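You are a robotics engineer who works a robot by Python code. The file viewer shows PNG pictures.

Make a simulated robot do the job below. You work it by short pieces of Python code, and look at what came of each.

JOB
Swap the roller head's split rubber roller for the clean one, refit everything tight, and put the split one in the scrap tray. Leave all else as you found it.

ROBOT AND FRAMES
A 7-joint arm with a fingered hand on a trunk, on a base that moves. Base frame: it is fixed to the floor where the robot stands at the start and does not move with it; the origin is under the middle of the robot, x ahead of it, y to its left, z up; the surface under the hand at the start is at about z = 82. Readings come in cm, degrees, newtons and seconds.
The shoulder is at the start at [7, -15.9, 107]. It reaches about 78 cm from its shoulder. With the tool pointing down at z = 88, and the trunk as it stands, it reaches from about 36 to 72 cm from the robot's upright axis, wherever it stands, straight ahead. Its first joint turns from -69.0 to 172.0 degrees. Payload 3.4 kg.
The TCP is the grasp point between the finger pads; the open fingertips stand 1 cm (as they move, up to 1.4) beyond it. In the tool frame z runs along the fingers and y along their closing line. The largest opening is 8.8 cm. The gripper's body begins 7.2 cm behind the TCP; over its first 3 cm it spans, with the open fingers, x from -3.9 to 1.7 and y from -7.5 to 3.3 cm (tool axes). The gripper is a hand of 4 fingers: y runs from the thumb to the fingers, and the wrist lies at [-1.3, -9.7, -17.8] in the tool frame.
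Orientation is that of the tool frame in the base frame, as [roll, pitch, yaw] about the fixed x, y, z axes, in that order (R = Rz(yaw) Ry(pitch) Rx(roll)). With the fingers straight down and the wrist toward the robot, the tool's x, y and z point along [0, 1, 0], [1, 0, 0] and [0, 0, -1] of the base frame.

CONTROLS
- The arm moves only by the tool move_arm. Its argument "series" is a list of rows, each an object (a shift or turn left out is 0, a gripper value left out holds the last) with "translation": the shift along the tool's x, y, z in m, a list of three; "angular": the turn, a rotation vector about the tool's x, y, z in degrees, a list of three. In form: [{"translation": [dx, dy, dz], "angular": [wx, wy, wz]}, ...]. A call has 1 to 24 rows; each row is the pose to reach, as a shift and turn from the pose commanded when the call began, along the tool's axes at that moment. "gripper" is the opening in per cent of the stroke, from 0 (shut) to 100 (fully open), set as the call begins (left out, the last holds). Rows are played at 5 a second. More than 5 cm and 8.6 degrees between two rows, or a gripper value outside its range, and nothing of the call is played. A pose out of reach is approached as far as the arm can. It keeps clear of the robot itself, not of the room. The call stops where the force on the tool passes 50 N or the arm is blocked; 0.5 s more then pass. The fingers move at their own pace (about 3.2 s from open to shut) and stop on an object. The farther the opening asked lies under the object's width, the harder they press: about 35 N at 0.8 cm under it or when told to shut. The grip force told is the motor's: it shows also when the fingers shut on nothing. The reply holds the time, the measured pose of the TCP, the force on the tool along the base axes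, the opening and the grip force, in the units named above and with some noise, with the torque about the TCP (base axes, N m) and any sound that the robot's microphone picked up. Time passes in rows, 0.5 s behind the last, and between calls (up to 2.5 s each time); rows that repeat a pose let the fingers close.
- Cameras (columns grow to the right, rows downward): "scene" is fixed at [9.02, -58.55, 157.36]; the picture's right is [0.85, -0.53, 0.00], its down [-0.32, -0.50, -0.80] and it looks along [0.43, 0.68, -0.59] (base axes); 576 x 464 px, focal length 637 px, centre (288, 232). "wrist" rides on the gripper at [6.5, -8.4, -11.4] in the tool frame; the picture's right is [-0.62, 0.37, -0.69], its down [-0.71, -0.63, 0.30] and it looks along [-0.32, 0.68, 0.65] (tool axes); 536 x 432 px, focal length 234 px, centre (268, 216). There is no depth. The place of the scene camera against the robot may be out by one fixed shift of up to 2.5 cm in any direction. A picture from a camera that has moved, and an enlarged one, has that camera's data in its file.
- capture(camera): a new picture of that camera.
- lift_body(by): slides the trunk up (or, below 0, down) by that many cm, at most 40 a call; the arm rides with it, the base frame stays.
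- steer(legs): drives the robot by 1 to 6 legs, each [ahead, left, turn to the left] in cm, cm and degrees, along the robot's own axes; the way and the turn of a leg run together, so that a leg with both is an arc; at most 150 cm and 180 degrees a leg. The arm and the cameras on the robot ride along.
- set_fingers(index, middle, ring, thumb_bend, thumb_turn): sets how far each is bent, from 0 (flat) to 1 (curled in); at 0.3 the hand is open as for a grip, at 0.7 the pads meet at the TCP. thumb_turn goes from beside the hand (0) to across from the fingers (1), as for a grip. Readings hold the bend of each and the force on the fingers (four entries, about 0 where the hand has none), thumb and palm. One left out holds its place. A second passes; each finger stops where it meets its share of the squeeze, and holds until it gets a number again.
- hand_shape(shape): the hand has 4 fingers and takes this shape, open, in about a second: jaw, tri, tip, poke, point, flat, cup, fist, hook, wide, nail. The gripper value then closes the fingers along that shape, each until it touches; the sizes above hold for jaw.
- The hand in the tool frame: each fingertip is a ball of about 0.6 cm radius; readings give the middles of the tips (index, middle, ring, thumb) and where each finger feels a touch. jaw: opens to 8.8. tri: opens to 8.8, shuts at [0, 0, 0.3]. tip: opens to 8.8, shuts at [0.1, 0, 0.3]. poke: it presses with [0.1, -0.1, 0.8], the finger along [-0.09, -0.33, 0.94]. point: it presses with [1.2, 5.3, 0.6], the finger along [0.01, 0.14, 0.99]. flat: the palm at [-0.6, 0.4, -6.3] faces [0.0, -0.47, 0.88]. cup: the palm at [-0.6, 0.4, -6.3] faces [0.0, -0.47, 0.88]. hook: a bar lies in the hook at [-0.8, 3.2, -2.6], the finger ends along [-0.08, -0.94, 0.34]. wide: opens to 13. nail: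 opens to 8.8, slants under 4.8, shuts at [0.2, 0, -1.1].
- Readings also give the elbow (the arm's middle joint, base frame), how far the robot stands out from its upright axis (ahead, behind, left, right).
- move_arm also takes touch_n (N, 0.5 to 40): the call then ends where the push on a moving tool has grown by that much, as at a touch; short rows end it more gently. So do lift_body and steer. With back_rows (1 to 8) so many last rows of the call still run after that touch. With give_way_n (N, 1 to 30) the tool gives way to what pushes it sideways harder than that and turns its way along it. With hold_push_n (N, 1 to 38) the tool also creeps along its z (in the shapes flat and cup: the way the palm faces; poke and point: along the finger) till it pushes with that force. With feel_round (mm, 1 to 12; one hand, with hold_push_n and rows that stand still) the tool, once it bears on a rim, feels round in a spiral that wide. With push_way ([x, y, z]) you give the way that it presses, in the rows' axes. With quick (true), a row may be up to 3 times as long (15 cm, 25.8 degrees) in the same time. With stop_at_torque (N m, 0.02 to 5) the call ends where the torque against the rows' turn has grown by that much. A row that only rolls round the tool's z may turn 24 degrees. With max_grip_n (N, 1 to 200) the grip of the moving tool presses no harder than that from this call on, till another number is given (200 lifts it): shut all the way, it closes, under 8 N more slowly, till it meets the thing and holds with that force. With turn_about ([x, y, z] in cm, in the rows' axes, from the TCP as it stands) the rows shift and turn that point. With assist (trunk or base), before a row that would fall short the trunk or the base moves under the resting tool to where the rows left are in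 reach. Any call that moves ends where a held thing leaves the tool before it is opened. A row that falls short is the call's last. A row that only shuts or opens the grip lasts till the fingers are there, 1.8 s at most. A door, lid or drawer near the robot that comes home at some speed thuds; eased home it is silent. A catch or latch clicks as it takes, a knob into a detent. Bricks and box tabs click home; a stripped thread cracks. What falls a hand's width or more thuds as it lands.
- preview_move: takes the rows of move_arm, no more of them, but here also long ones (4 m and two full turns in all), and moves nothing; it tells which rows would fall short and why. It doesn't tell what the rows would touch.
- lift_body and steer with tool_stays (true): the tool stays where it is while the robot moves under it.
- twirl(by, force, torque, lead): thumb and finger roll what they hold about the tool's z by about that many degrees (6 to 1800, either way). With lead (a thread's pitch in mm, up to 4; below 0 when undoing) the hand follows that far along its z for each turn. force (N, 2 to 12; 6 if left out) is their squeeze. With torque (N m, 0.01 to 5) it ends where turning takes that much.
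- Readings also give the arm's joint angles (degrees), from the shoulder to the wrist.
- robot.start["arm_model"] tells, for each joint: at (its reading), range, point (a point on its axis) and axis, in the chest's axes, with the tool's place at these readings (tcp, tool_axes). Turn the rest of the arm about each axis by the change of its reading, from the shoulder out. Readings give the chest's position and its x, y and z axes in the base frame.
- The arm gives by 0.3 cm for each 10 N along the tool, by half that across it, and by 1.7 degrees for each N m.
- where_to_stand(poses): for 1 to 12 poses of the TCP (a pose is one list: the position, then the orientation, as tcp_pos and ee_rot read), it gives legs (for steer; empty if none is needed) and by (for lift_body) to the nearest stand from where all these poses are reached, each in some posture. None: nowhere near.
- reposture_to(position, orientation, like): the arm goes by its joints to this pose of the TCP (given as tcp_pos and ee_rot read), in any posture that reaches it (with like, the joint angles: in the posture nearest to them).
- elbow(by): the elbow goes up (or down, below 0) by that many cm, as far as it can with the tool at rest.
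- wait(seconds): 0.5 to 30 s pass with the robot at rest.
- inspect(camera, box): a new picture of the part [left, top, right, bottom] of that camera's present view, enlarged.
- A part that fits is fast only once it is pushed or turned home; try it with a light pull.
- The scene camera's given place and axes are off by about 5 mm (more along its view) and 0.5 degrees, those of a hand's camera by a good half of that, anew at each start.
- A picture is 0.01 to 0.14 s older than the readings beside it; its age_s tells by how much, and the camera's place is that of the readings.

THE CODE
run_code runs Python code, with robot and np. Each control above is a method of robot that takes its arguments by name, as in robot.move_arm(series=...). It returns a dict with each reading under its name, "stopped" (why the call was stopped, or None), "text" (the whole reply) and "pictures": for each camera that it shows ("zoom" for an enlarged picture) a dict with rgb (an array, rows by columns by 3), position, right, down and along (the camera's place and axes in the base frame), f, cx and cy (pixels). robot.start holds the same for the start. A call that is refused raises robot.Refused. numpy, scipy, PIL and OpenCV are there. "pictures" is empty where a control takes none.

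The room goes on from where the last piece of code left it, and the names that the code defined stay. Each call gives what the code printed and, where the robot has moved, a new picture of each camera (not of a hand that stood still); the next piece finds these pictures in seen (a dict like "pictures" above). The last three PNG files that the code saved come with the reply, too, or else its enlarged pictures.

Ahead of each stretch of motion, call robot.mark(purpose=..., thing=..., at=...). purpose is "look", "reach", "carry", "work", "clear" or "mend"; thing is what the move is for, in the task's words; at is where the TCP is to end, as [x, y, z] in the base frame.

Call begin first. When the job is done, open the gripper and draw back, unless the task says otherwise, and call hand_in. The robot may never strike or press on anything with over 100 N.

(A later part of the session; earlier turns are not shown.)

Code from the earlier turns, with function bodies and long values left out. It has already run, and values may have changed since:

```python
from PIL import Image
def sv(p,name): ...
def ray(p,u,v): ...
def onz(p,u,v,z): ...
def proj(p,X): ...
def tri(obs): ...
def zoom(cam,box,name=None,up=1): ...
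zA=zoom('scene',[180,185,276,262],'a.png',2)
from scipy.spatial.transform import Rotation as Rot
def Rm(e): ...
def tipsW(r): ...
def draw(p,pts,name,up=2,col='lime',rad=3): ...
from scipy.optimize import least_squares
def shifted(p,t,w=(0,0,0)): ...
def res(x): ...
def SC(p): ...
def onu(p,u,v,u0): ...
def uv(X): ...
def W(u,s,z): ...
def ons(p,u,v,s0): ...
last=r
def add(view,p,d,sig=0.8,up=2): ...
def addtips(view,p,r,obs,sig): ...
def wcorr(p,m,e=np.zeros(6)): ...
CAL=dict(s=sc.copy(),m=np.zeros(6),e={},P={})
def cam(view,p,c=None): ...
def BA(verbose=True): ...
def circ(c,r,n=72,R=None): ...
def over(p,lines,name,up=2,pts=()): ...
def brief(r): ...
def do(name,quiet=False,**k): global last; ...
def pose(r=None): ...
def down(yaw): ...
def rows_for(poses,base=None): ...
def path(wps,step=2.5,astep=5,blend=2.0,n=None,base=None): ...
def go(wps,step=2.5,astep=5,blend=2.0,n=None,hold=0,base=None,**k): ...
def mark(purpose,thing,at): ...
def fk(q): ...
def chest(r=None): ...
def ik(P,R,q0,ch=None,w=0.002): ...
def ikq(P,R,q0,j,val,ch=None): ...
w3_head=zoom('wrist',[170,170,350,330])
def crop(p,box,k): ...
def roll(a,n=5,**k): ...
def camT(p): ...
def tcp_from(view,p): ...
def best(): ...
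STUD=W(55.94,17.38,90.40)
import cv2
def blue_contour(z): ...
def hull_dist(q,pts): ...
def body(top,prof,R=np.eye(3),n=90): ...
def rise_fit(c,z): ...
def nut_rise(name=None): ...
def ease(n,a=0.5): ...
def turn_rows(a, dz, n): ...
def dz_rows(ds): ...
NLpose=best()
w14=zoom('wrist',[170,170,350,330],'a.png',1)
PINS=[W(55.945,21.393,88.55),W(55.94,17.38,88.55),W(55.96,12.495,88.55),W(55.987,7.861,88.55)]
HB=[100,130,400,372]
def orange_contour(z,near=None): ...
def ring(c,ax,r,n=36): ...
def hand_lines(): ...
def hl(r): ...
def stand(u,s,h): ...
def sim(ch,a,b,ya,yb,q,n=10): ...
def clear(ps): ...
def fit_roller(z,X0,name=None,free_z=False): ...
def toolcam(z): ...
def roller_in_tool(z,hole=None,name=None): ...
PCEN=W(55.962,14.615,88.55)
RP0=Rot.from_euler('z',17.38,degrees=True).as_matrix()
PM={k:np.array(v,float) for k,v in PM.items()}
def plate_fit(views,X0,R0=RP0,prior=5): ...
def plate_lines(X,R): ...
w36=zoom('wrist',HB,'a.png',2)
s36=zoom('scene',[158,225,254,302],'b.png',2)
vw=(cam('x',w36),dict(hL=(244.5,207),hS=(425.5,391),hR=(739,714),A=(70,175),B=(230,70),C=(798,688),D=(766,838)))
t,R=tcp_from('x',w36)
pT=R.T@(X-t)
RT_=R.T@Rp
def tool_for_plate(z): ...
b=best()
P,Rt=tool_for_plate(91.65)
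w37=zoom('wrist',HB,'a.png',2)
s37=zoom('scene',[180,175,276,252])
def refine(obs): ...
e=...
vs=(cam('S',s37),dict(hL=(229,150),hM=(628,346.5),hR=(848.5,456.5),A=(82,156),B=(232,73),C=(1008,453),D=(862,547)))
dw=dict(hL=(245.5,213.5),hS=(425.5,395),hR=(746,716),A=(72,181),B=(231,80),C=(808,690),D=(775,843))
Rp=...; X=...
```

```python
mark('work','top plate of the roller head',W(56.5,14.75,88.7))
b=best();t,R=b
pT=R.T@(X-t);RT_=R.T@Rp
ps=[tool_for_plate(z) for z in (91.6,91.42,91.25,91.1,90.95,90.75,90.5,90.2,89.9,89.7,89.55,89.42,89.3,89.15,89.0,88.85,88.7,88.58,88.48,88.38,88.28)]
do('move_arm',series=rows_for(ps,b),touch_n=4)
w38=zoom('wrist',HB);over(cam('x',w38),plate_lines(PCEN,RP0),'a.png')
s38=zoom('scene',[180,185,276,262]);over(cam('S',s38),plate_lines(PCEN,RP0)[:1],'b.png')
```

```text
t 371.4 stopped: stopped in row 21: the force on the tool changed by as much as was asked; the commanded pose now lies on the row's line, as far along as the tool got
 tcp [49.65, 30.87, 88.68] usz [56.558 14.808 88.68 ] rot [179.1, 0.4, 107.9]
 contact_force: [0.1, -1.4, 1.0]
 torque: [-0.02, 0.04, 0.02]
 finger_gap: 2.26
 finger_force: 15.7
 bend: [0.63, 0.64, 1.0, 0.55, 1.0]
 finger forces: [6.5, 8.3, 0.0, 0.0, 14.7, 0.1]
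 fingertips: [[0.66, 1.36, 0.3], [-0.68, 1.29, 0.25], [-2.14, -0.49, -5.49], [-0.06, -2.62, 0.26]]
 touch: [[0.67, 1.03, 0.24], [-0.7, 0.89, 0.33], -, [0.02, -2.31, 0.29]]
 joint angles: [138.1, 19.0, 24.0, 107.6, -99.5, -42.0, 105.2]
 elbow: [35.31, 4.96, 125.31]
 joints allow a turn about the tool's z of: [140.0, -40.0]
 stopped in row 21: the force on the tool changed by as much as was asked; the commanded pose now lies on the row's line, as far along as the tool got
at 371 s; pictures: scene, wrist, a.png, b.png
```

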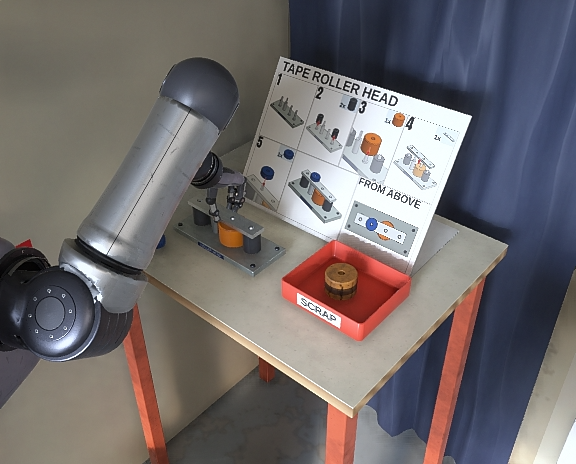

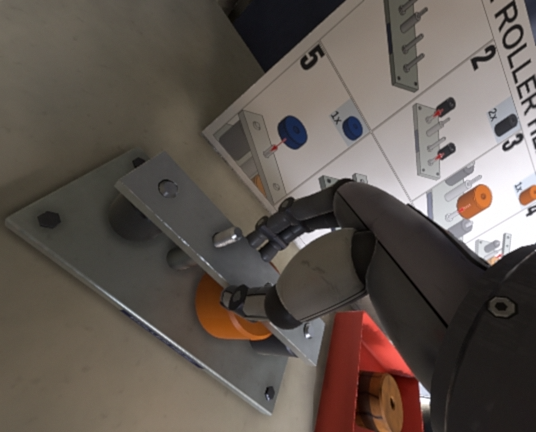

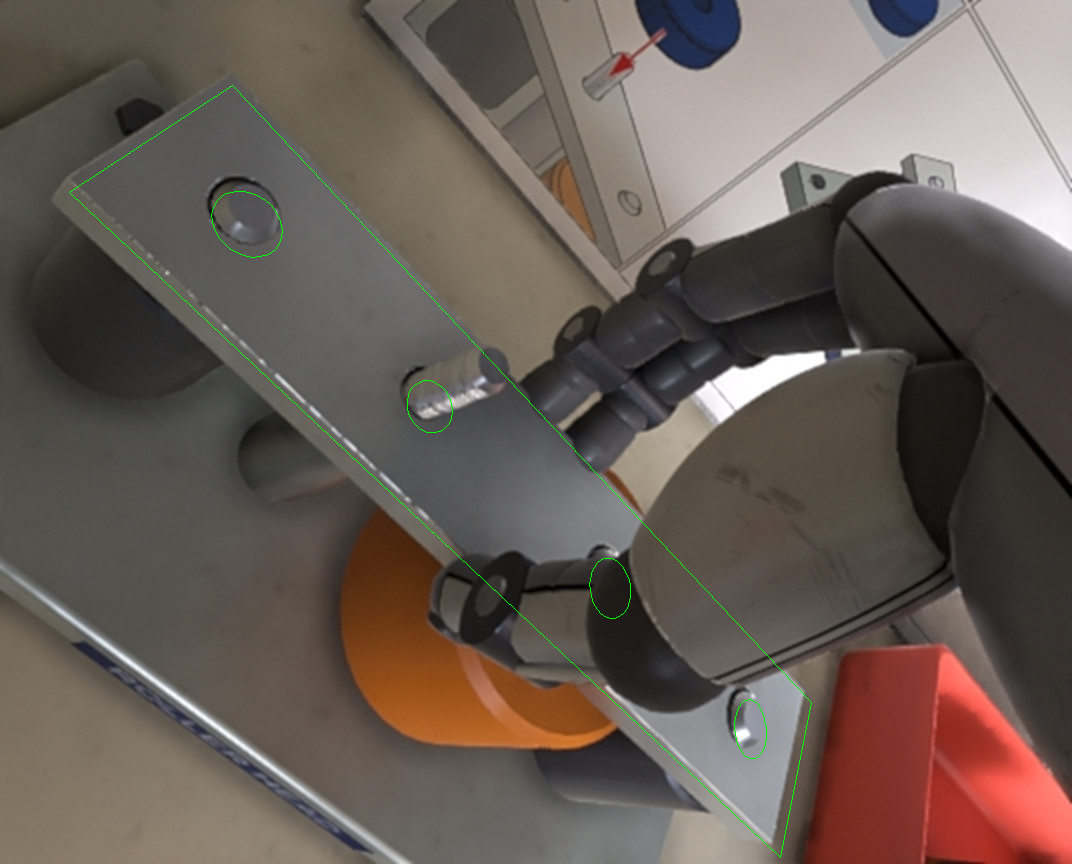

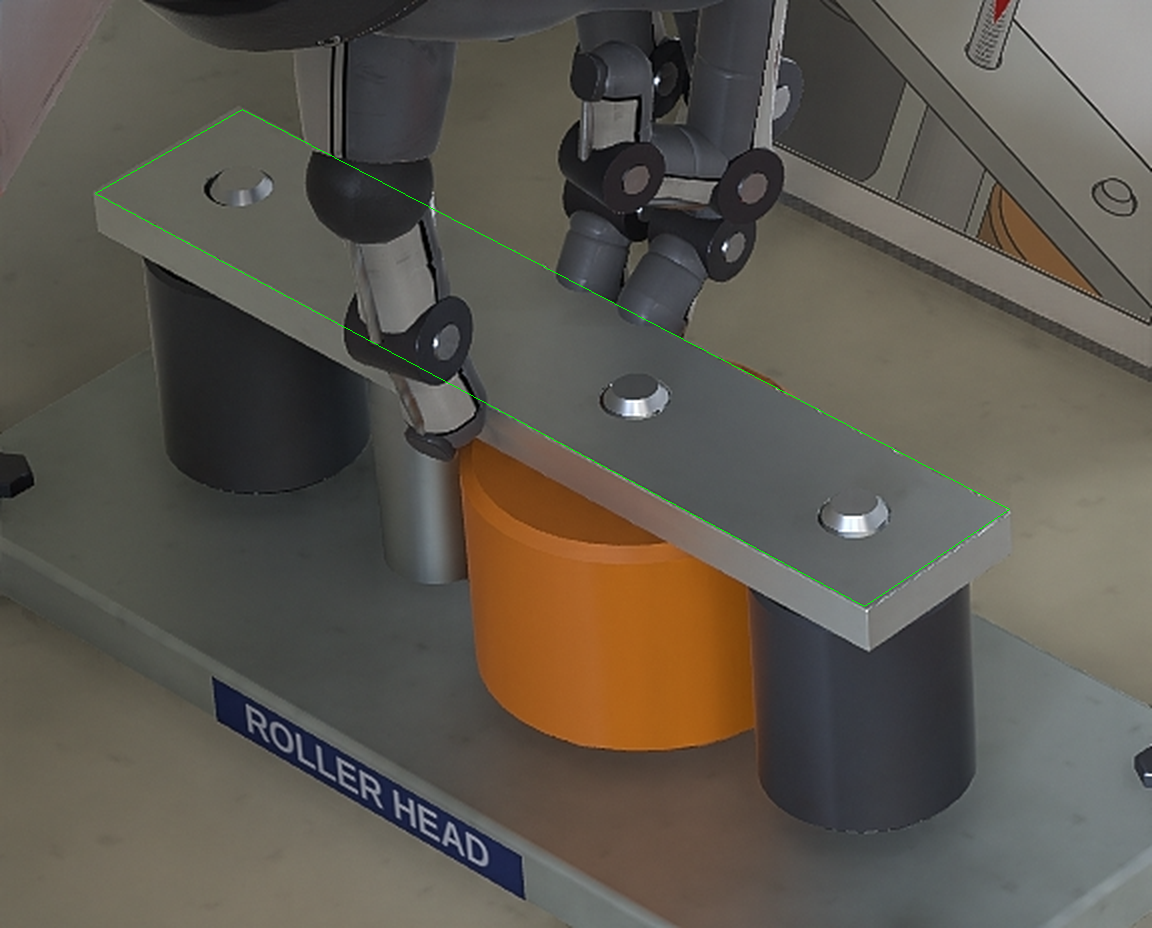

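```python
b=best()
mark('clear','top plate of the roller head',b[0]+[0,0,4])
do('move_arm',series=[{},{}],gripper=62,quiet=True)
c=toolcam(w14);o,d=ray(c,259.5,250);nt=o+d*(-0.28-o[2])/d[2];print('nut top in tool at release',nt)
c=toolcam(w3_head);o,d=ray(c,262.5,244.8);print('start',o+d*(-0.3-o[2])/d[2])
NP=NLpose[0]+NLpose[1]@[nt[0],nt[1],0];print(uv(NP))
mark('reach','thumb nut of the roller head',NP)
b=best()
go([(b[0]+[0,0,4.6],down(108)),(W(47.5,23,92.5),down(114)),(NP+[0,0,2.5],down(115))],step=2.3,base=b,blend=2.5)
NB=[170,170,350,330]
w39=zoom('wrist',NB);over(cam('x',w39),[circ(NP+[0,0,.28],1.84),circ(NP+[0,0,.28],.47)],'a.png',pts=tipsW(last))
s39=zoom('scene',[125,200,221,277]);over(cam('S',s39),[circ(NP+[0,0,.28],1.84),circ(NP+[0,0,.28],.47)],'b.png',up=1)
```

```text
nut top in tool at release [-0.087 -0.113 -0.28 ]
start [-0.082  0.039 -0.3  ]
[46.194 23.901 83.667]
t 376.1 stopped: None
 tcp [36.91, 36.6, 86.32] usz [46.082 24.049 86.32 ] rot [179.8, 0.0, 114.6]
 contact_force: [0.1, -0.9, 0.0]
 torque: [0.0, 0.02, 0.01]
 finger_gap: 5.52
 finger_force: 0.0
 bend: [0.46, 0.45, 0.95, 0.45, 0.99]
 finger forces: [0.1, 0.0, 0.0, 0.0, 0.0, 0.0]
 fingertips: [[0.68, 3.27, 0.42], [-0.85, 3.29, 0.31], [-2.0, -0.63, -4.58], [0.0, -3.39, 0.34]]
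 joint angles: [137.1, 2.8, 34.0, 113.6, -99.6, -44.3, 121.7]
 elbow: [30.96, 11.98, 126.21]
 joints allow a turn about the tool's z of: [130.0, -200.0]
at 376 s; pictures: scene, wrist, a.png, b.png
```

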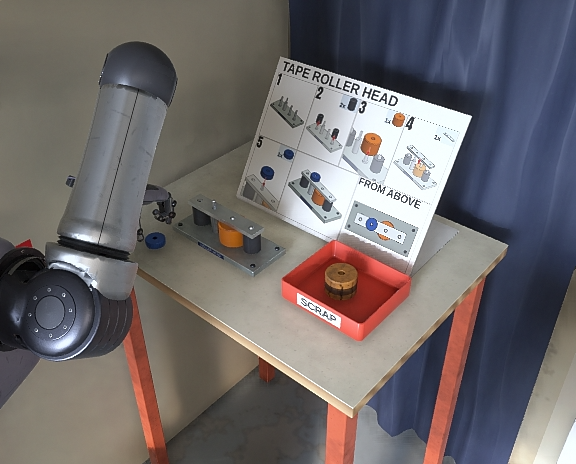

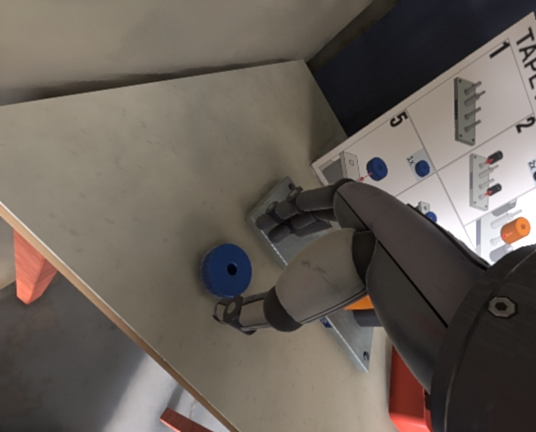

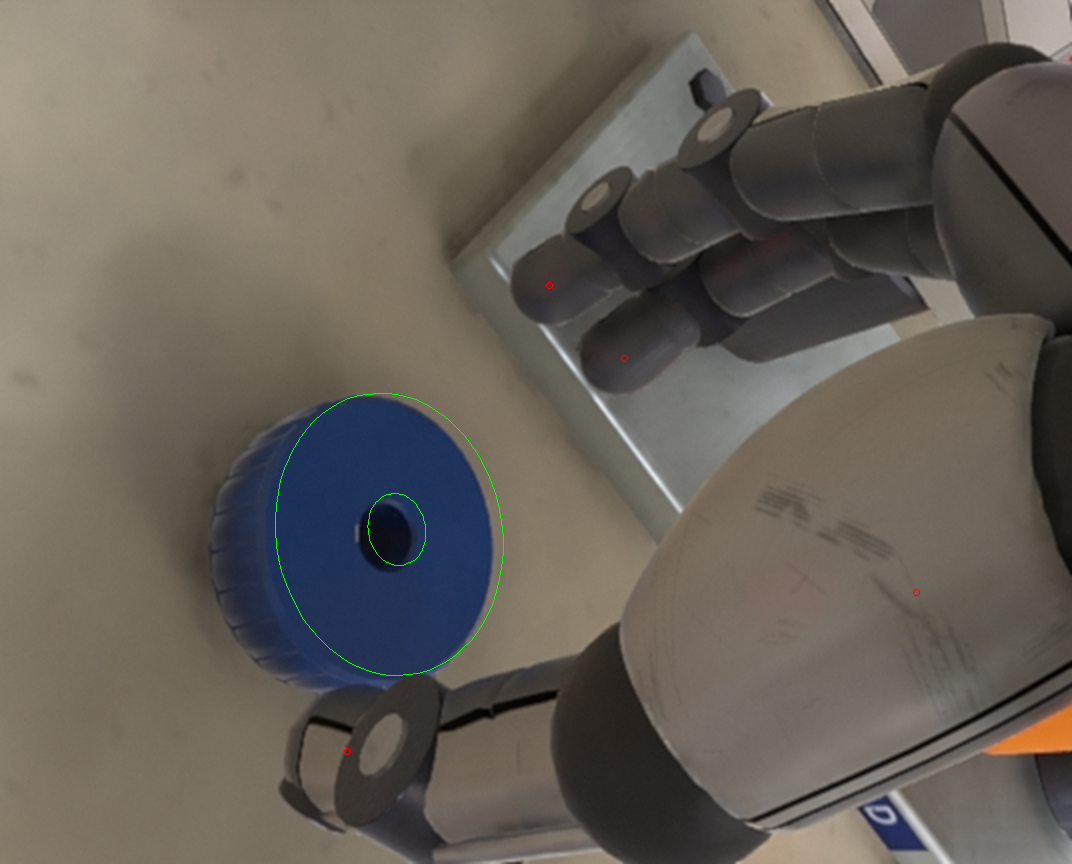

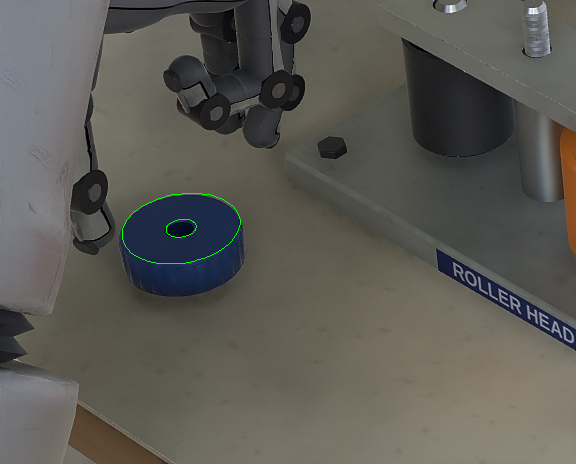

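```python
b=best();print(uv(b[0]))
c=toolcam(w39);o,d=ray(c,388/2,535/2);h=b[0][2]-83.93;nt=o+d*(h-o[2])/d[2];print(nt)
Xn=b[0]+b[1]@nt;print(uv(Xn))
tgt=Xn-down(115)@[-0.04,-0.05,-0.3]
go([(tgt,down(115))],step=.9,base=b,quiet=True)
do('move_arm',series=[{}]*2,gripper=0,max_grip_n=10)
w40=zoom('wrist',NB,'c.png')
ff=last['finger forces']
if min(ff[0],ff[1])>1.5 and ff[4]>5:
    mark('carry','thumb nut of the roller head',[STUD[0],STUD[1],90.65])
    b=best();YS=130
    P=np.array([STUD[0],STUD[1],92.5])-down(YS)@[-0.04,-0.05,0]
    go([(b[0]+[0,0,9.3],down(118)),(P+[0,0,1.6],down(YS)),(P,down(YS))],step=2.0,base=b,blend=3)
    w41=zoom('wrist',NB,'a.png',2)
    s41=zoom('scene',[180,165,250,222]);over(cam('S',s41),[np.array([STUD-[0,0,1],STUD+[0,0,2.4]])],'b.png')
```

```text
[46.111 24.046 86.283]
[-0.095 -0.098  2.353]
[46.033 23.939 83.93 ]
t 379.6 stopped: None
 tcp [37.02, 36.49, 83.62] usz [46.155 23.911 83.62 ] rot [-179.6, 0.1, 115.0]
 contact_force: [-0.2, -0.2, 0.4]
 mean force: [0.08, 0.31, -0.15]
 torque: [-0.04, -0.02, 0.01]
 finger_gap: 3.14
 finger_force: 10.3
 bend: [0.57, 0.57, 0.99, 0.55, 1.0]
 finger forces: [5.1, 4.7, 0.0, 0.0, 9.7, 0.0]
 fingertips: [[0.72, 1.98, 0.32], [-0.81, 1.97, 0.34], [-2.13, -0.48, -5.18], [-0.02, -2.35, 0.15]]
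 touch: [[0.63, 1.61, 0.28], [-0.69, 1.65, 0.33], -, [-0.07, -2.02, 0.24]]
 joint angles: [132.9, 1.8, 32.8, 112.8, -104.5, -44.0, 125.7]
 elbow: [31.3, 13.05, 124.51]
 joints allow a turn about the tool's z of: [130.0, -200.0]
t 383.4 stopped: None
 tcp [48.39, 33.03, 92.5] usz [55.993 17.244 92.5  ] rot [179.9, -0.1, 130.0]
 contact_force: [0.7, 0.4, 0.0]
 torque: [0.04, 0.03, -0.03]
 finger_gap: 2.99
 finger_force: 10.0
 bend: [0.57, 0.57, 1.0, 0.55, 1.0]
 finger forces: [4.9, 4.6, 0.1, 0.0, 9.4, 0.1]
 fingertips: [[0.72, 1.98, 0.32], [-0.81, 1.97, 0.34], [-2.19, -0.39, -5.55], [-0.01, -2.39, 0.34]]
 touch: [[0.64, 1.67, 0.28], [-0.55, 1.74, 0.3], -, [-0.02, -2.01, 0.34]]
 joint angles: [141.3, 25.9, 28.0, 107.0, -92.9, -33.7, 76.0]
 elbow: [35.77, 1.3, 125.56]
 joints allow a turn about the tool's z of: [150.0, -150.0]
at 383 s; pictures: scene, wrist, c.png, a.png, b.png
```

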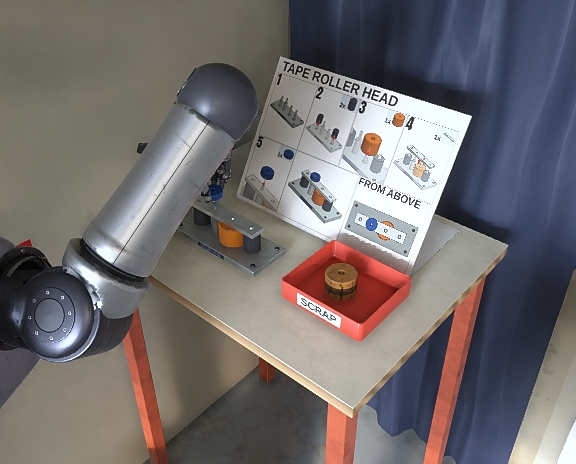

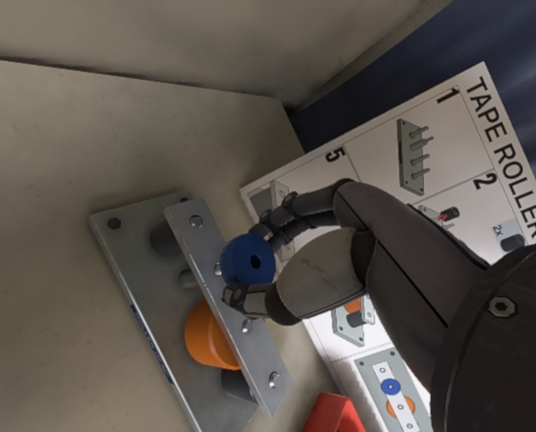

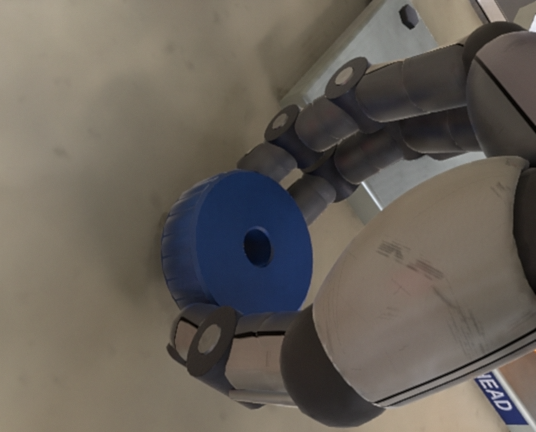

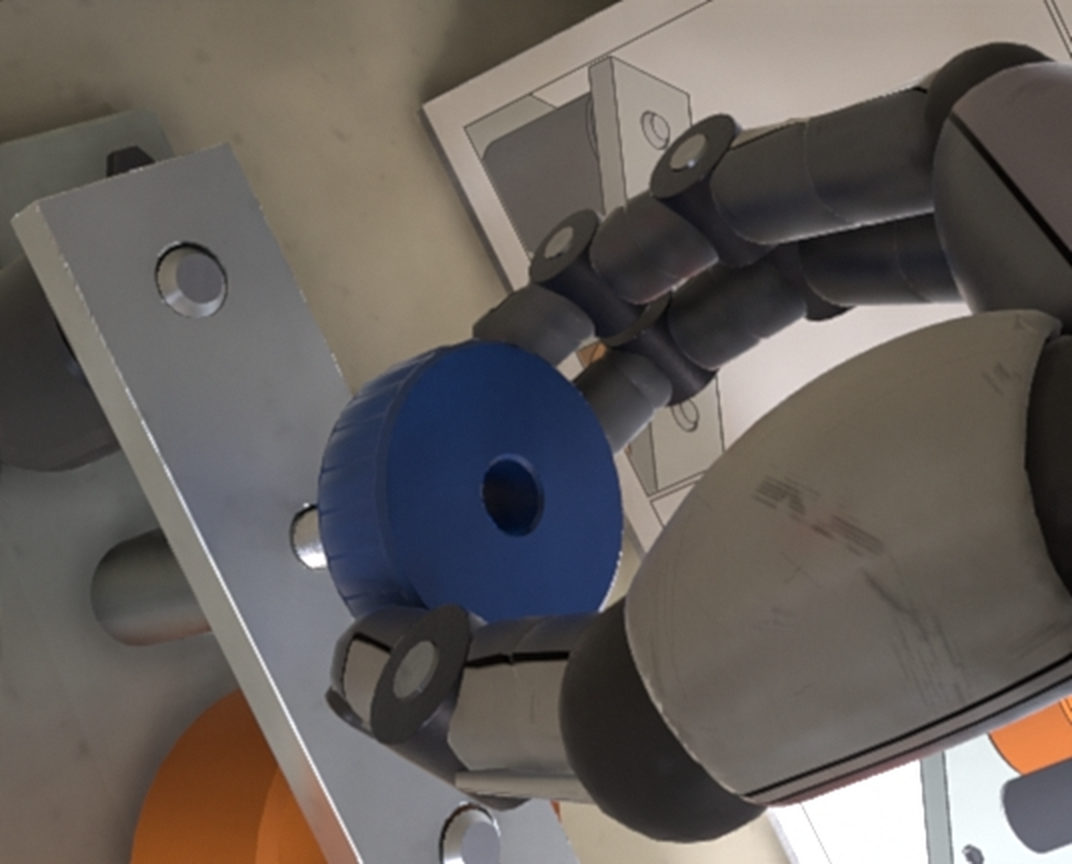

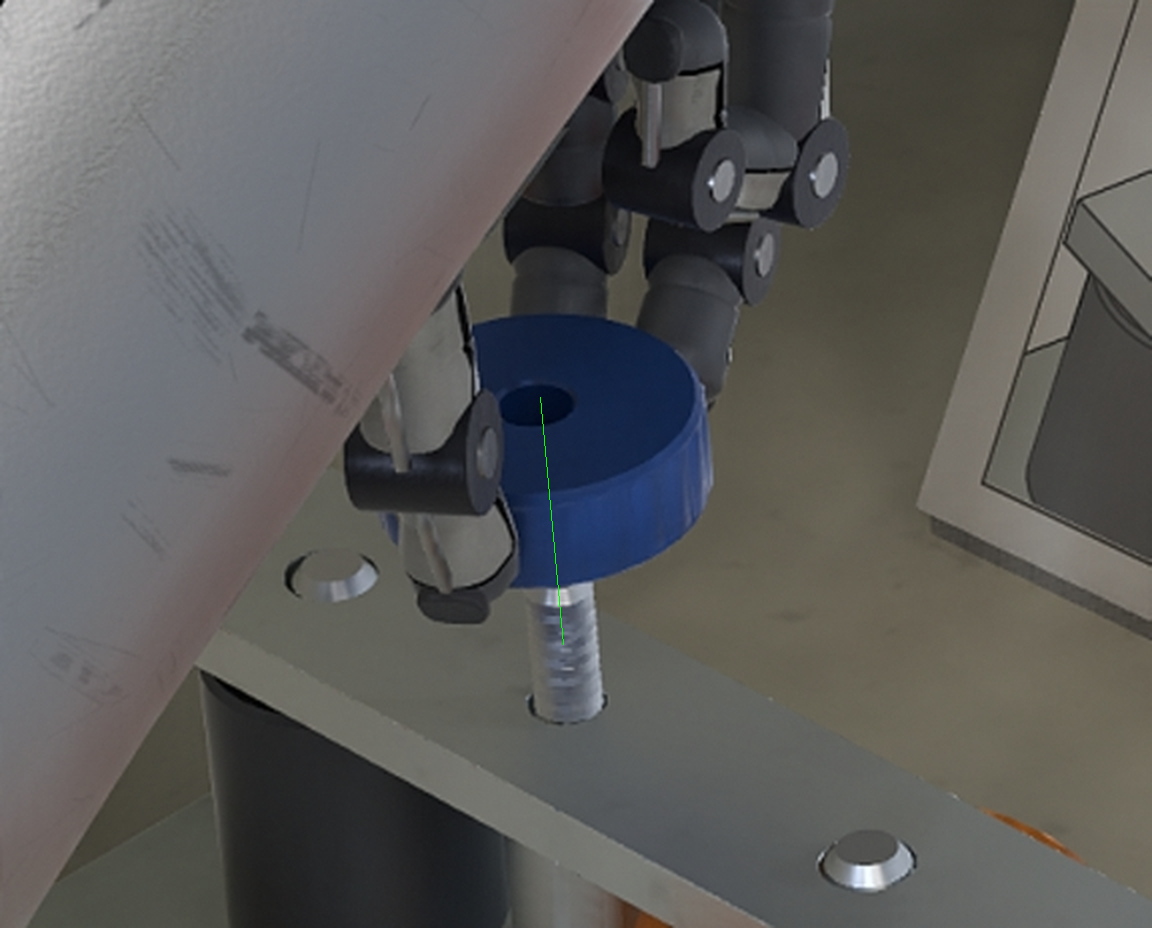

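```python
e=refine([(w41,dict(cardBL=(422,104),p5a=(656,129),pinL=(192,280))),(seen['wrist'],dict(boltFL=(229,445),pinR=(549,759)))])
for c in (cam('x',w41),wcorr(w41,CAL['m'],e)):
    X,er=tri([(cam('S',s41),537/2,402.5/2),(c,513/2,494.5/2)]);print(uv(X),er)
d=np.array([STUD[0]-X[0],STUD[1]-X[1],0]);print(uv(d));assert np.linalg.norm(d)<.3
t,R=tcp_from('x',shifted(w41,e[:3],e[3:]));NT=R.T@(X-t);print('nut top in tool',NT)
mark('work','thumb nut of the roller head',[STUD[0],STUD[1],90.65])
b=best();P=b[0]+d
zs=[.15,.3,.45,.6,.75,.95,1.2,1.4,1.55,1.67,1.78,1.88,1.98,2.08,2.18]
do('move_arm',series=rows_for([(P-[0,0,z],down(YS)) for z in zs],b),touch_n=3)
SB=[190,178,238,217]
s42=zoom('scene',SB);over(cam('S',s42),[circ(STUD+[0,0,.5],1.88)],'a.png')
w42=zoom('wrist',NB,'b.png',1)
```

```text
e [ 0.04  -0.062  0.03  -0.006 -0.084 -0.041] [ 1.5  0.6 -0.4 -1.  -0.2  0.5  0.  -0.2 -0.5  0.2  0.7 -1.   0.5 -0.1
 -1.  -0.5]
[55.804 17.349 92.763] [array([-1.5,  1.6]), array([ 2. , -0.8])]
[55.768 17.28  92.84 ] [array([-0.8,  0.5]), array([ 0.8, -0.3])]
[0.172 0.1   0.   ]
nut top in tool [ 0.038 -0.139 -0.337]
t 387.0 stopped: stopped in row 15: the force on the tool changed by as much as was asked; the commanded pose now lies on the row's line, as far along as the tool got
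 tcp [48.5, 33.24, 90.7] usz [56.16  17.412 90.7  ] rot [180.0, -0.1, 130.0]
 contact_force: [0.2, -0.7, 1.2]
 torque: [0.0, 0.06, -0.02]
 finger_gap: 2.99
 finger_force: 10.1
 bend: [0.57, 0.57, 1.0, 0.55, 1.0]
 finger forces: [4.8, 4.9, 0.0, 0.0, 9.9, 0.1]
 fingertips: [[0.72, 1.98, 0.32], [-0.81, 1.97, 0.34], [-2.19, -0.39, -5.55], [-0.01, -2.39, 0.34]]
 touch: [[0.65, 1.64, 0.3], [-0.66, 1.69, 0.32], -, [0.13, -2.04, 0.28]]
 joint angles: [139.0, 24.5, 26.8, 106.7, -96.6, -31.9, 80.0]
 elbow: [36.06, 2.31, 125.02]
 joints allow a turn about the tool's z of: [150.0, -150.0]
 stopped in row 15: the force on the tool changed by as much as was asked; the commanded pose now lies on the row's line, as far along as the tool got
at 387 s; pictures: scene, wrist, a.png, b.png
```

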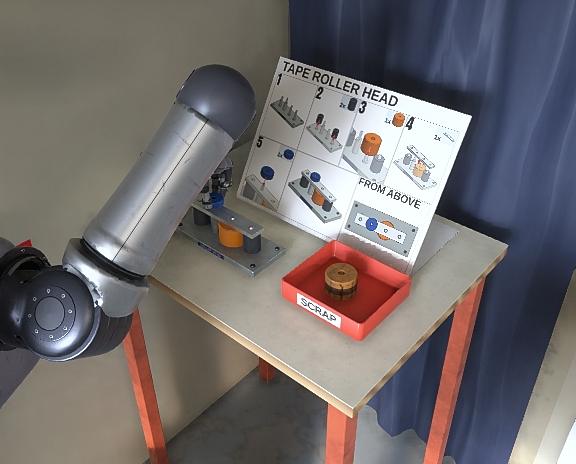

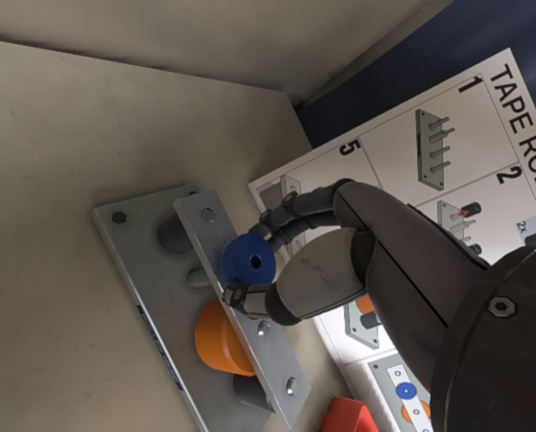

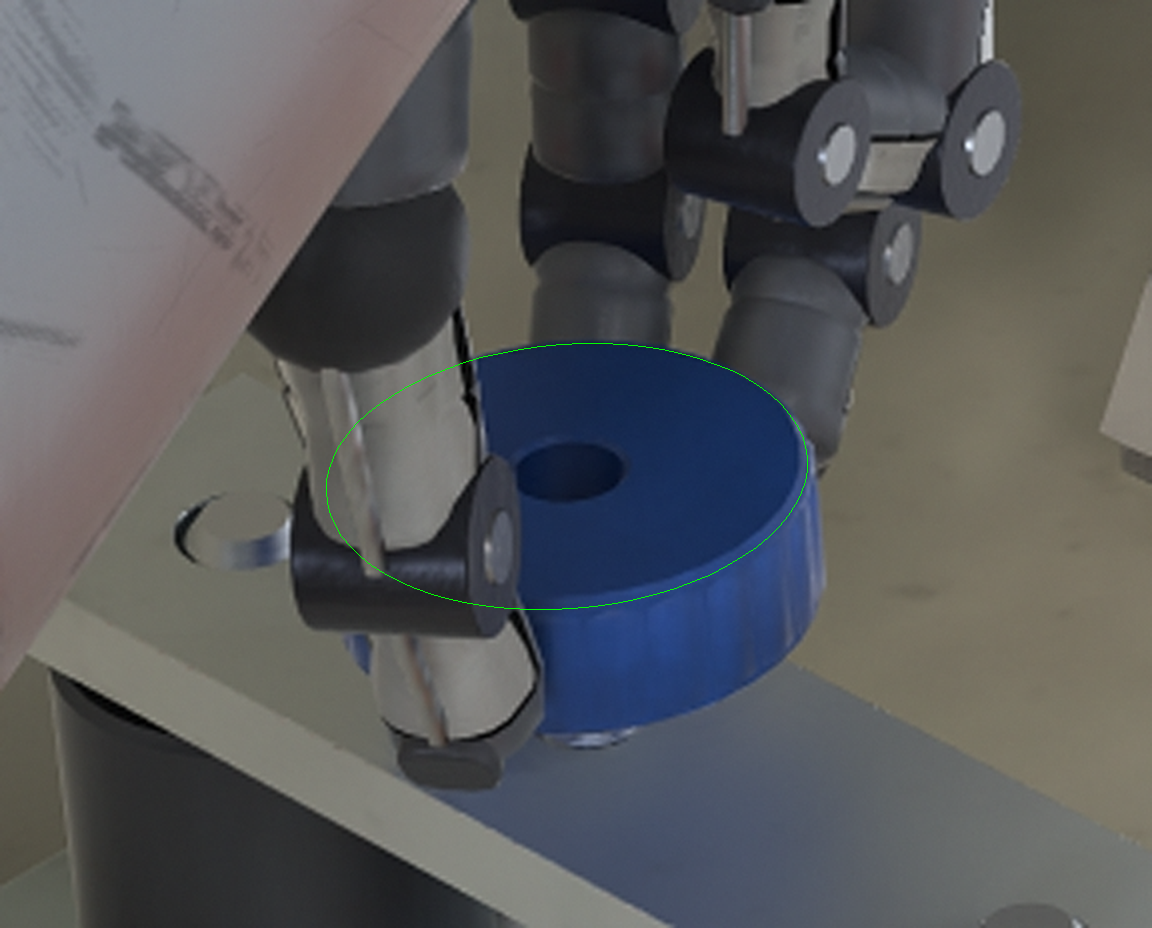

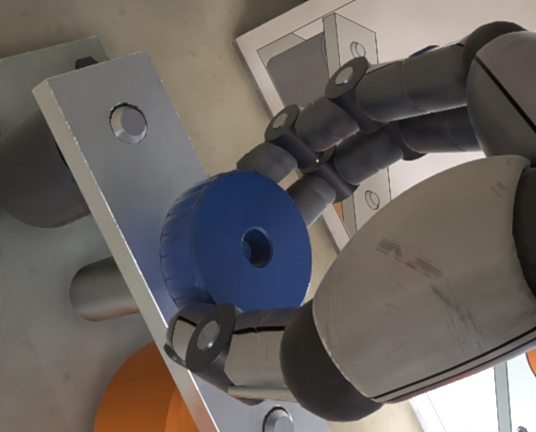

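```python
TA=[0.03,-0.15,0.0]
mark('work','thumb nut of the roller head',[STUD[0],STUD[1],90.1])
do('move_arm',series=(lambda r:r+[r[-1]]*2)(turn_rows(95,-0.07,8)),turn_about=TA)
def hole_rise(name=None):
    """rise of the nut from the scene picture, by matching the bore against the start picture"""
    z=zoom('scene',[180,185,276,262]);f=lambda p:cv2.resize(p['rgb'][...,2].astype(np.float32),None,fx=4,fy=4,interpolation=cv2.INTER_CUBIC)
    g=lambda p:cv2.resize(((p['rgb'][...,2].astype(np.float32)-p['rgb'][...,0])/(p['rgb'].sum(2)+30)).astype(np.float32),None,fx=4,fy=4,interpolation=cv2.INTER_CUBIC)
    T=g(zA)[4*140:4*163,4*195:4*245];I=g(z)[4*115:4*168,4*190:4*250]
    m=cv2.matchTemplate(I,T,cv2.TM_CCOEFF_NORMED);_,sc_,_,(x,y)=cv2.minMaxLoc(m)
    if name: over(cam('S',z),[circ(STUD,1.88),circ(STUD-[0,0,1.2],1.88)],'t.bmp');Image.open('t.bmp').crop((100,0,800,450)).save(name)
    return round((100-y)/4/26.8,3),round(sc_,2)
print(hole_rise('a.png'))
w43=zoom('wrist',NB,'b.png',1)
```

```text
t 389.4 stopped: None
 tcp [48.33, 33.22, 90.6] usz [55.992 17.443 90.6  ] rot [-179.9, -0.1, 34.9]
 contact_force: [-1.8, -1.9, 1.3]
 mean force: [-1.27, -0.98, 1.95]
 torque: [-0.05, -0.03, 0.03]
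 finger_gap: 2.98
 finger_force: 9.8
 bend: [0.56, 0.57, 1.0, 0.55, 1.0]
 finger forces: [5.0, 5.9, 0.0, 0.1, 9.5, 0.1]
 fingertips: [[0.72, 2.11, 0.43], [-0.81, 2.08, 0.38], [-2.19, -0.39, -5.55], [0.12, -2.42, 0.25]]
 touch: [[0.59, 1.7, 0.42], [-0.58, 1.73, 0.37], -, [-0.01, -2.0, 0.17]]
 joint angles: [124.2, -0.2, 29.2, 70.8, -56.1, -85.4, 136.8]
 elbow: [32.82, 15.25, 121.15]
 joints allow a turn about the tool's z of: [50.0, -250.0]
(0.42, 0.89)
at 389 s; pictures: scene, wrist, a.png, b.png
```

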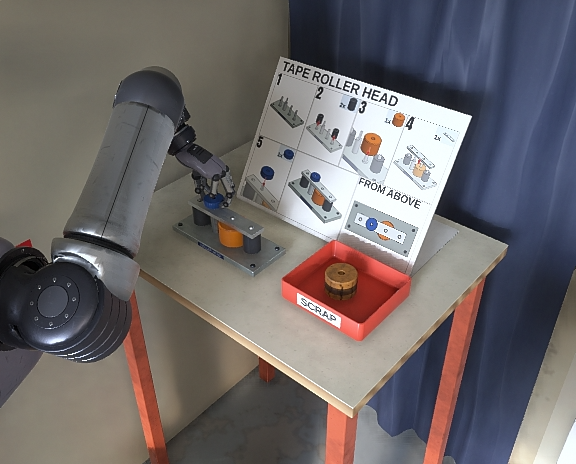

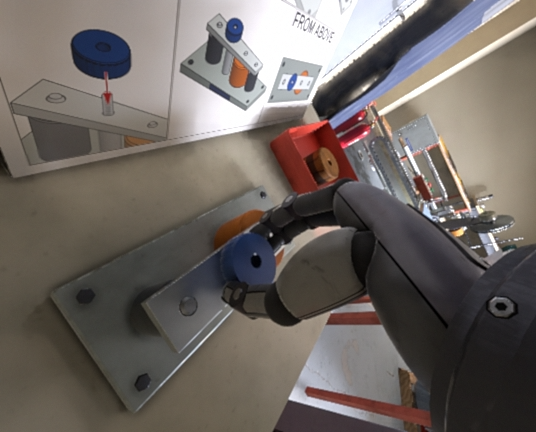

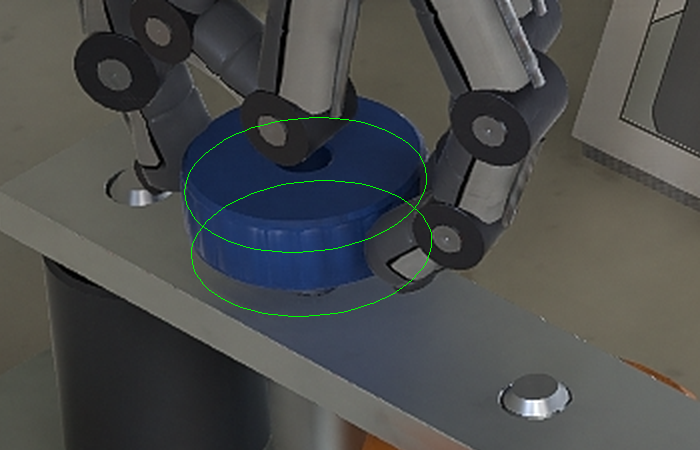

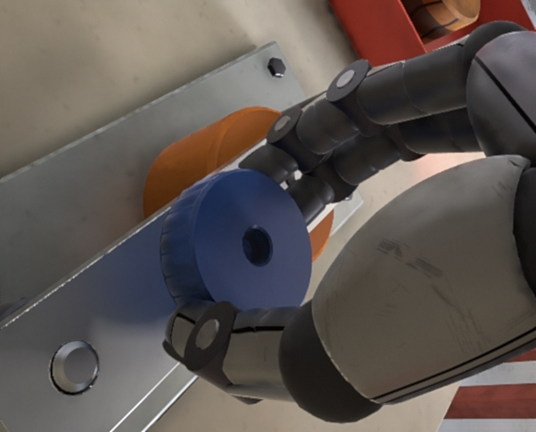

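```python
def edge_row(z):
    a=z['rgb'][:,198:212].astype(float);r=a[...,0].mean(1)/(a[...,2].mean(1)+5);g=np.gradient(r)[135:166];k=np.argmax(g);w=np.clip(g[k-1:k+2],0,None)
    return 135+k+(w@[-1,0,1])/w.sum()
E0=edge_row(zA);print(E0)
def hole_rise(name=None):
    z=zoom('scene',[180,185,276,262])
    if name: over(cam('S',z),[],'t.bmp');Image.open('t.bmp').crop((100,0,800,450)).save(name)
    return round((E0-edge_row(z))/26.8,3)
print('rise',hole_rise())
def short(r): print('  ',r['t'],r['stopped'],uv(np.array(r['tcp_pos'])),r['ee_rot'],'F',r.get('mean force',r['contact_force']),'T',r['torque'],r['finger forces'],'thumb',r['fingertips'][3],[l for l in r['text'].split('\n') if 'sound' in l or 'heard' in l])
def stroke(back=179,fwd=179,tq=0.15,grip=10,dz=-0.062,n=12):
    do('move_arm',series=[{}]+turn_rows(-back,0,max(3,int(np.ceil(back/18)))),gripper=58,turn_about=TA,quiet=True)
    assert last['stopped'] is None,last['stopped']
    do('move_arm',series=[{}],gripper=0,max_grip_n=grip,quiet=True);short(last)
    do('move_arm',series=turn_rows(fwd,dz,n),turn_about=TA,stop_at_torque=tq,quiet=True);short(last)
for i in range(2):
    stroke();print('rise',hole_rise('a.png'))
    if last['stopped']: break
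w43=zoom('wrist',NB,'b.png',1)
```

```text
156.0582006961036
rise 0.444
   395.3 None [55.796 17.587 90.52 ] [179.9, 0.0, -146.0] F [-0.47, 0.37, 0.19] T [-0.03, 0.01, 0.01] [3.2, 4.3, 0.2, 0.1, 5.4, 0.1] thumb [-0.04, -2.64, 0.32] []
   398.5 None [55.944 17.322 90.34 ] [179.9, -0.2, 34.9] F [3.3, -2.0, -0.7] T [-0.01, -0.05, 0.04] [4.8, 4.6, 0.0, 0.0, 7.0, 0.1] thumb [0.01, -2.53, 0.19] []
rise 0.38
   404.3 None [56.001 17.471 90.38 ] [179.8, 0.0, -146.2] F [-0.29, 0.22, 0.22] T [0.0, -0.01, -0.01] [3.4, 3.0, 0.0, 0.0, 5.1, 0.1] thumb [-0.02, -2.48, 0.16] []
   407.6 None [55.966 17.325 90.42 ] [-179.9, -0.1, 35.0] F [1.0, -0.5, 0.0] T [-0.02, -0.01, -0.02] [4.4, 4.2, 0.0, 0.0, 6.8, 0.0] thumb [0.17, -2.42, 0.32] []
rise 0.328
at 408 s; pictures: scene, wrist, a.png, b.png
```

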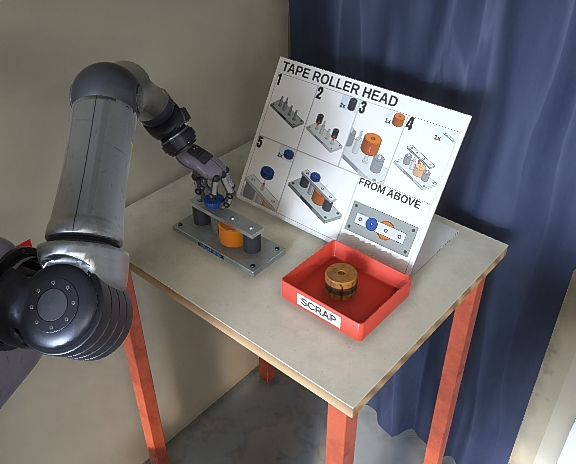

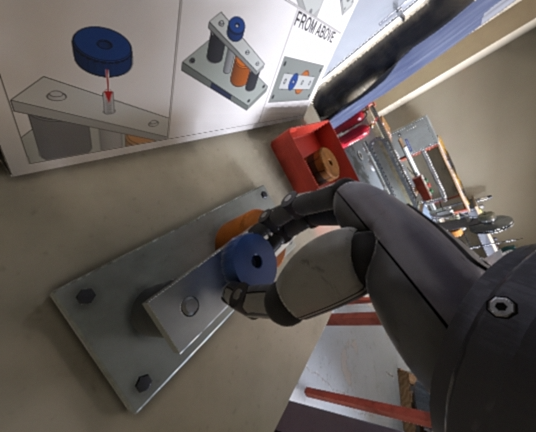

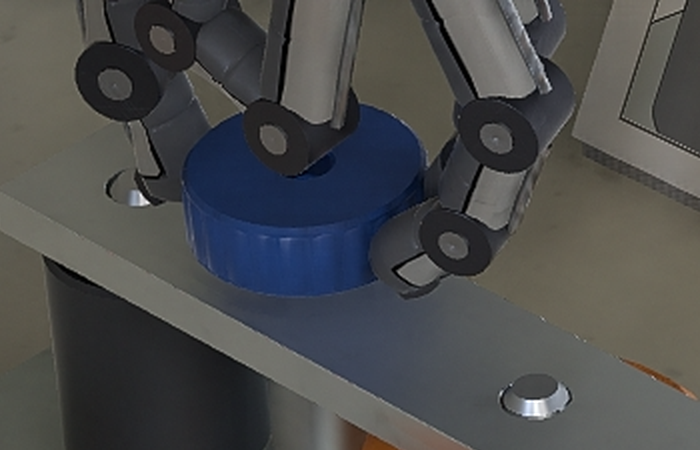

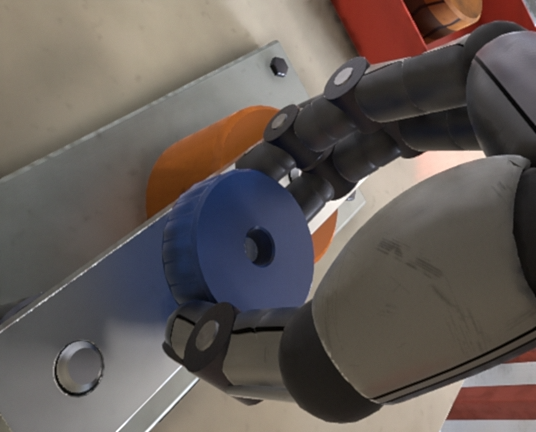

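```python
for i in range(5):
    stroke();h=hole_rise('a.png');print('rise',h)
    if last['stopped'] or h<0.075: break
w43=zoom('wrist',NB,'b.png',1)
```

```text
413.3 None [55.885 17.57  90.48 ] [179.8, 0.0, -145.8] F [-0.38, 0.4, -0.08] T [-0.04, -0.01, -0.02] [3.5, 4.0, 0.0, 0.0, 7.3, 0.0] thumb [-0.01, -2.48, 0.19] []
   416.5 None [55.961 17.274 90.36 ] [180.0, -0.1, 34.8] F [2.6, -0.2, 0.0] T [-0.01, -0.01, 0.02] [5.5, 5.3, 0.1, 0.0, 8.5, 0.1] thumb [0.16, -2.42, 0.24] []
rise 0.259
   422.2 None [56.01  17.636 90.37 ] [179.9, 0.0, -146.3] F [0.01, 0.44, -0.18] T [0.01, 0.03, -0.01] [2.6, 3.3, 0.0, 0.0, 5.7, 0.1] thumb [-0.04, -2.53, 0.21] []
   425.4 None [56.093 17.328 90.32 ] [179.9, -0.2, 35.2] F [1.8, 0.3, -1.3] T [0.0, 0.0, 0.05] [4.7, 5.0, 0.0, 0.0, 8.3, 0.0] thumb [-0.07, -2.38, 0.25] []
rise 0.212
   431.1 None [55.996 17.557 90.2  ] [179.9, 0.0, -145.9] F [-0.29, 0.29, 0.12] T [-0.01, -0.02, -0.02] [5.1, 5.2, 0.1, 0.1, 10.0, 0.1] thumb [0.0, -2.35, 0.2] []
   434.2 None [55.934 17.22  90.24 ] [179.7, -0.2, 35.0] F [1.5, -1.7, -0.3] T [-0.04, -0.03, 0.05] [5.4, 5.8, 0.0, 0.1, 9.1, 0.0] thumb [-0.08, -2.4, 0.23] []
rise 0.144
   440.0 None [56.026 17.621 90.24 ] [179.7, -0.1, -146.1] F [-0.21, -0.18, -0.08] T [0.0, 0.0, -0.01] [5.1, 5.1, 0.0, 0.0, 10.1, 0.0] thumb [0.03, -2.38, 0.19] []
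   443.2 None [55.979 17.3   89.99 ] [179.7, 0.0, 35.2] F [-1.3, -2.1, 0.4] T [0.01, 0.01, 0.04] [4.9, 5.6, 0.0, 0.0, 9.1, 0.0] thumb [0.0, -2.52, 0.25] []
rise 0.1
   449.0 None [55.818 17.455 90.16 ] [179.9, -0.2, -146.2] F [-0.41, 0.32, -0.05] T [0.02, -0.02, 0.04] [5.1, 5.4, 0.0, 0.0, 9.8, 0.0] thumb [0.02, -2.41, 0.31] []
   452.0 None [56.045 17.175 90.15 ] [-180.0, -0.2, 35.3] F [1.4, -1.3, -0.1] T [-0.03, -0.04, 0.02] [5.9, 5.8, 0.1, 0.0, 9.2, 0.0] thumb [0.03, -2.48, 0.31] []
rise 0.032
at 452 s; pictures: scene, wrist, a.png, b.png
```

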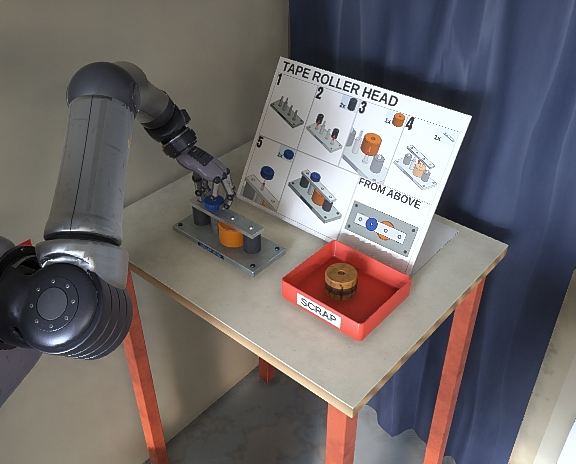

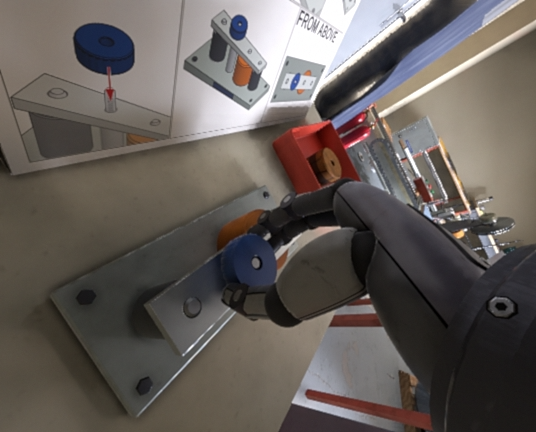

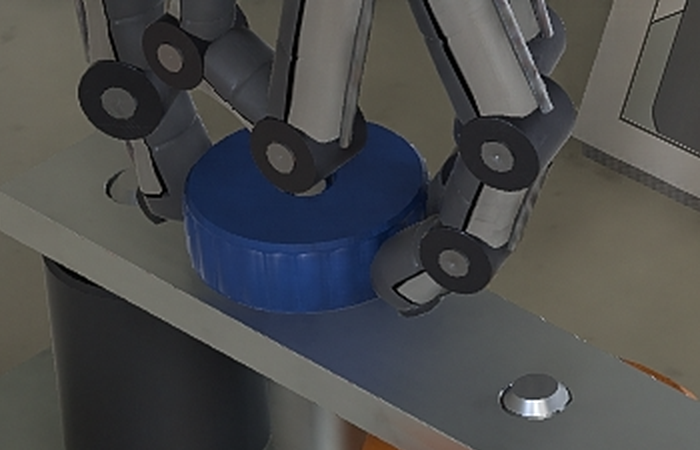

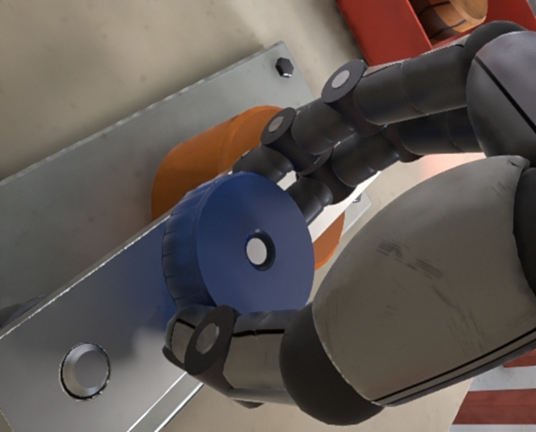

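```python
do('move_arm',series=[{}]+turn_rows(-179,0,10),gripper=58,turn_about=TA,quiet=True)
do('move_arm',series=[{}],gripper=0,max_grip_n=25,quiet=True);short(last)
do('move_arm',series=[dict(translation=[0,0,0.0004*i/24],angular=[0,0,7.0*i]) for i in range(1,25)],turn_about=TA,stop_at_torque=0.3)
print('rise',hole_rise('a.png'))
w44=zoom('wrist',NB,'b.png',2)
```

```text
457.8 None [55.889 17.516 90.02 ] [179.8, -0.1, -146.0] F [-0.1, -0.15, 0.03] T [0.0, 0.0, 0.06] [9.2, 8.6, 0.0, 0.2, 17.6, 0.0] thumb [0.02, -2.38, 0.29] []
t 463.9 stopped: stopped in row 24: the torque grew by the amount asked; the commanded pose is now the measured one
 tcp [48.54, 33.15, 90.07] usz [56.172 17.314 90.07 ] rot [179.9, -0.2, 46.9]
 contact_force: [4.1, 1.0, 0.5]
 torque: [0.05, -0.04, 0.41]
 finger_gap: 2.37
 finger_force: 24.8
 bend: [0.58, 0.58, 1.0, 0.6, 1.0]
 finger forces: [14.1, 11.7, 0.0, 0.0, 25.2, 0.0]
 fingertips: [[0.73, 1.86, 0.35], [-0.76, 2.04, 0.26], [-2.25, -0.37, -5.54], [-0.3, -2.3, 0.23]]
 touch: [[0.62, 1.59, 0.41], [-0.69, 1.71, 0.29], -, [-0.19, -2.04, 0.23]]
 joint angles: [130.5, -7.0, 18.7, 78.1, -49.4, -71.2, 126.8]
 elbow: [29.28, 16.05, 123.19]
 joints allow a turn about the tool's z of: [70.0, -100.0]
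 stopped in row 24: the torque grew by the amount asked; the commanded pose is now the measured one
rise -0.007
at 464 s; pictures: scene, wrist, a.png, b.png
```

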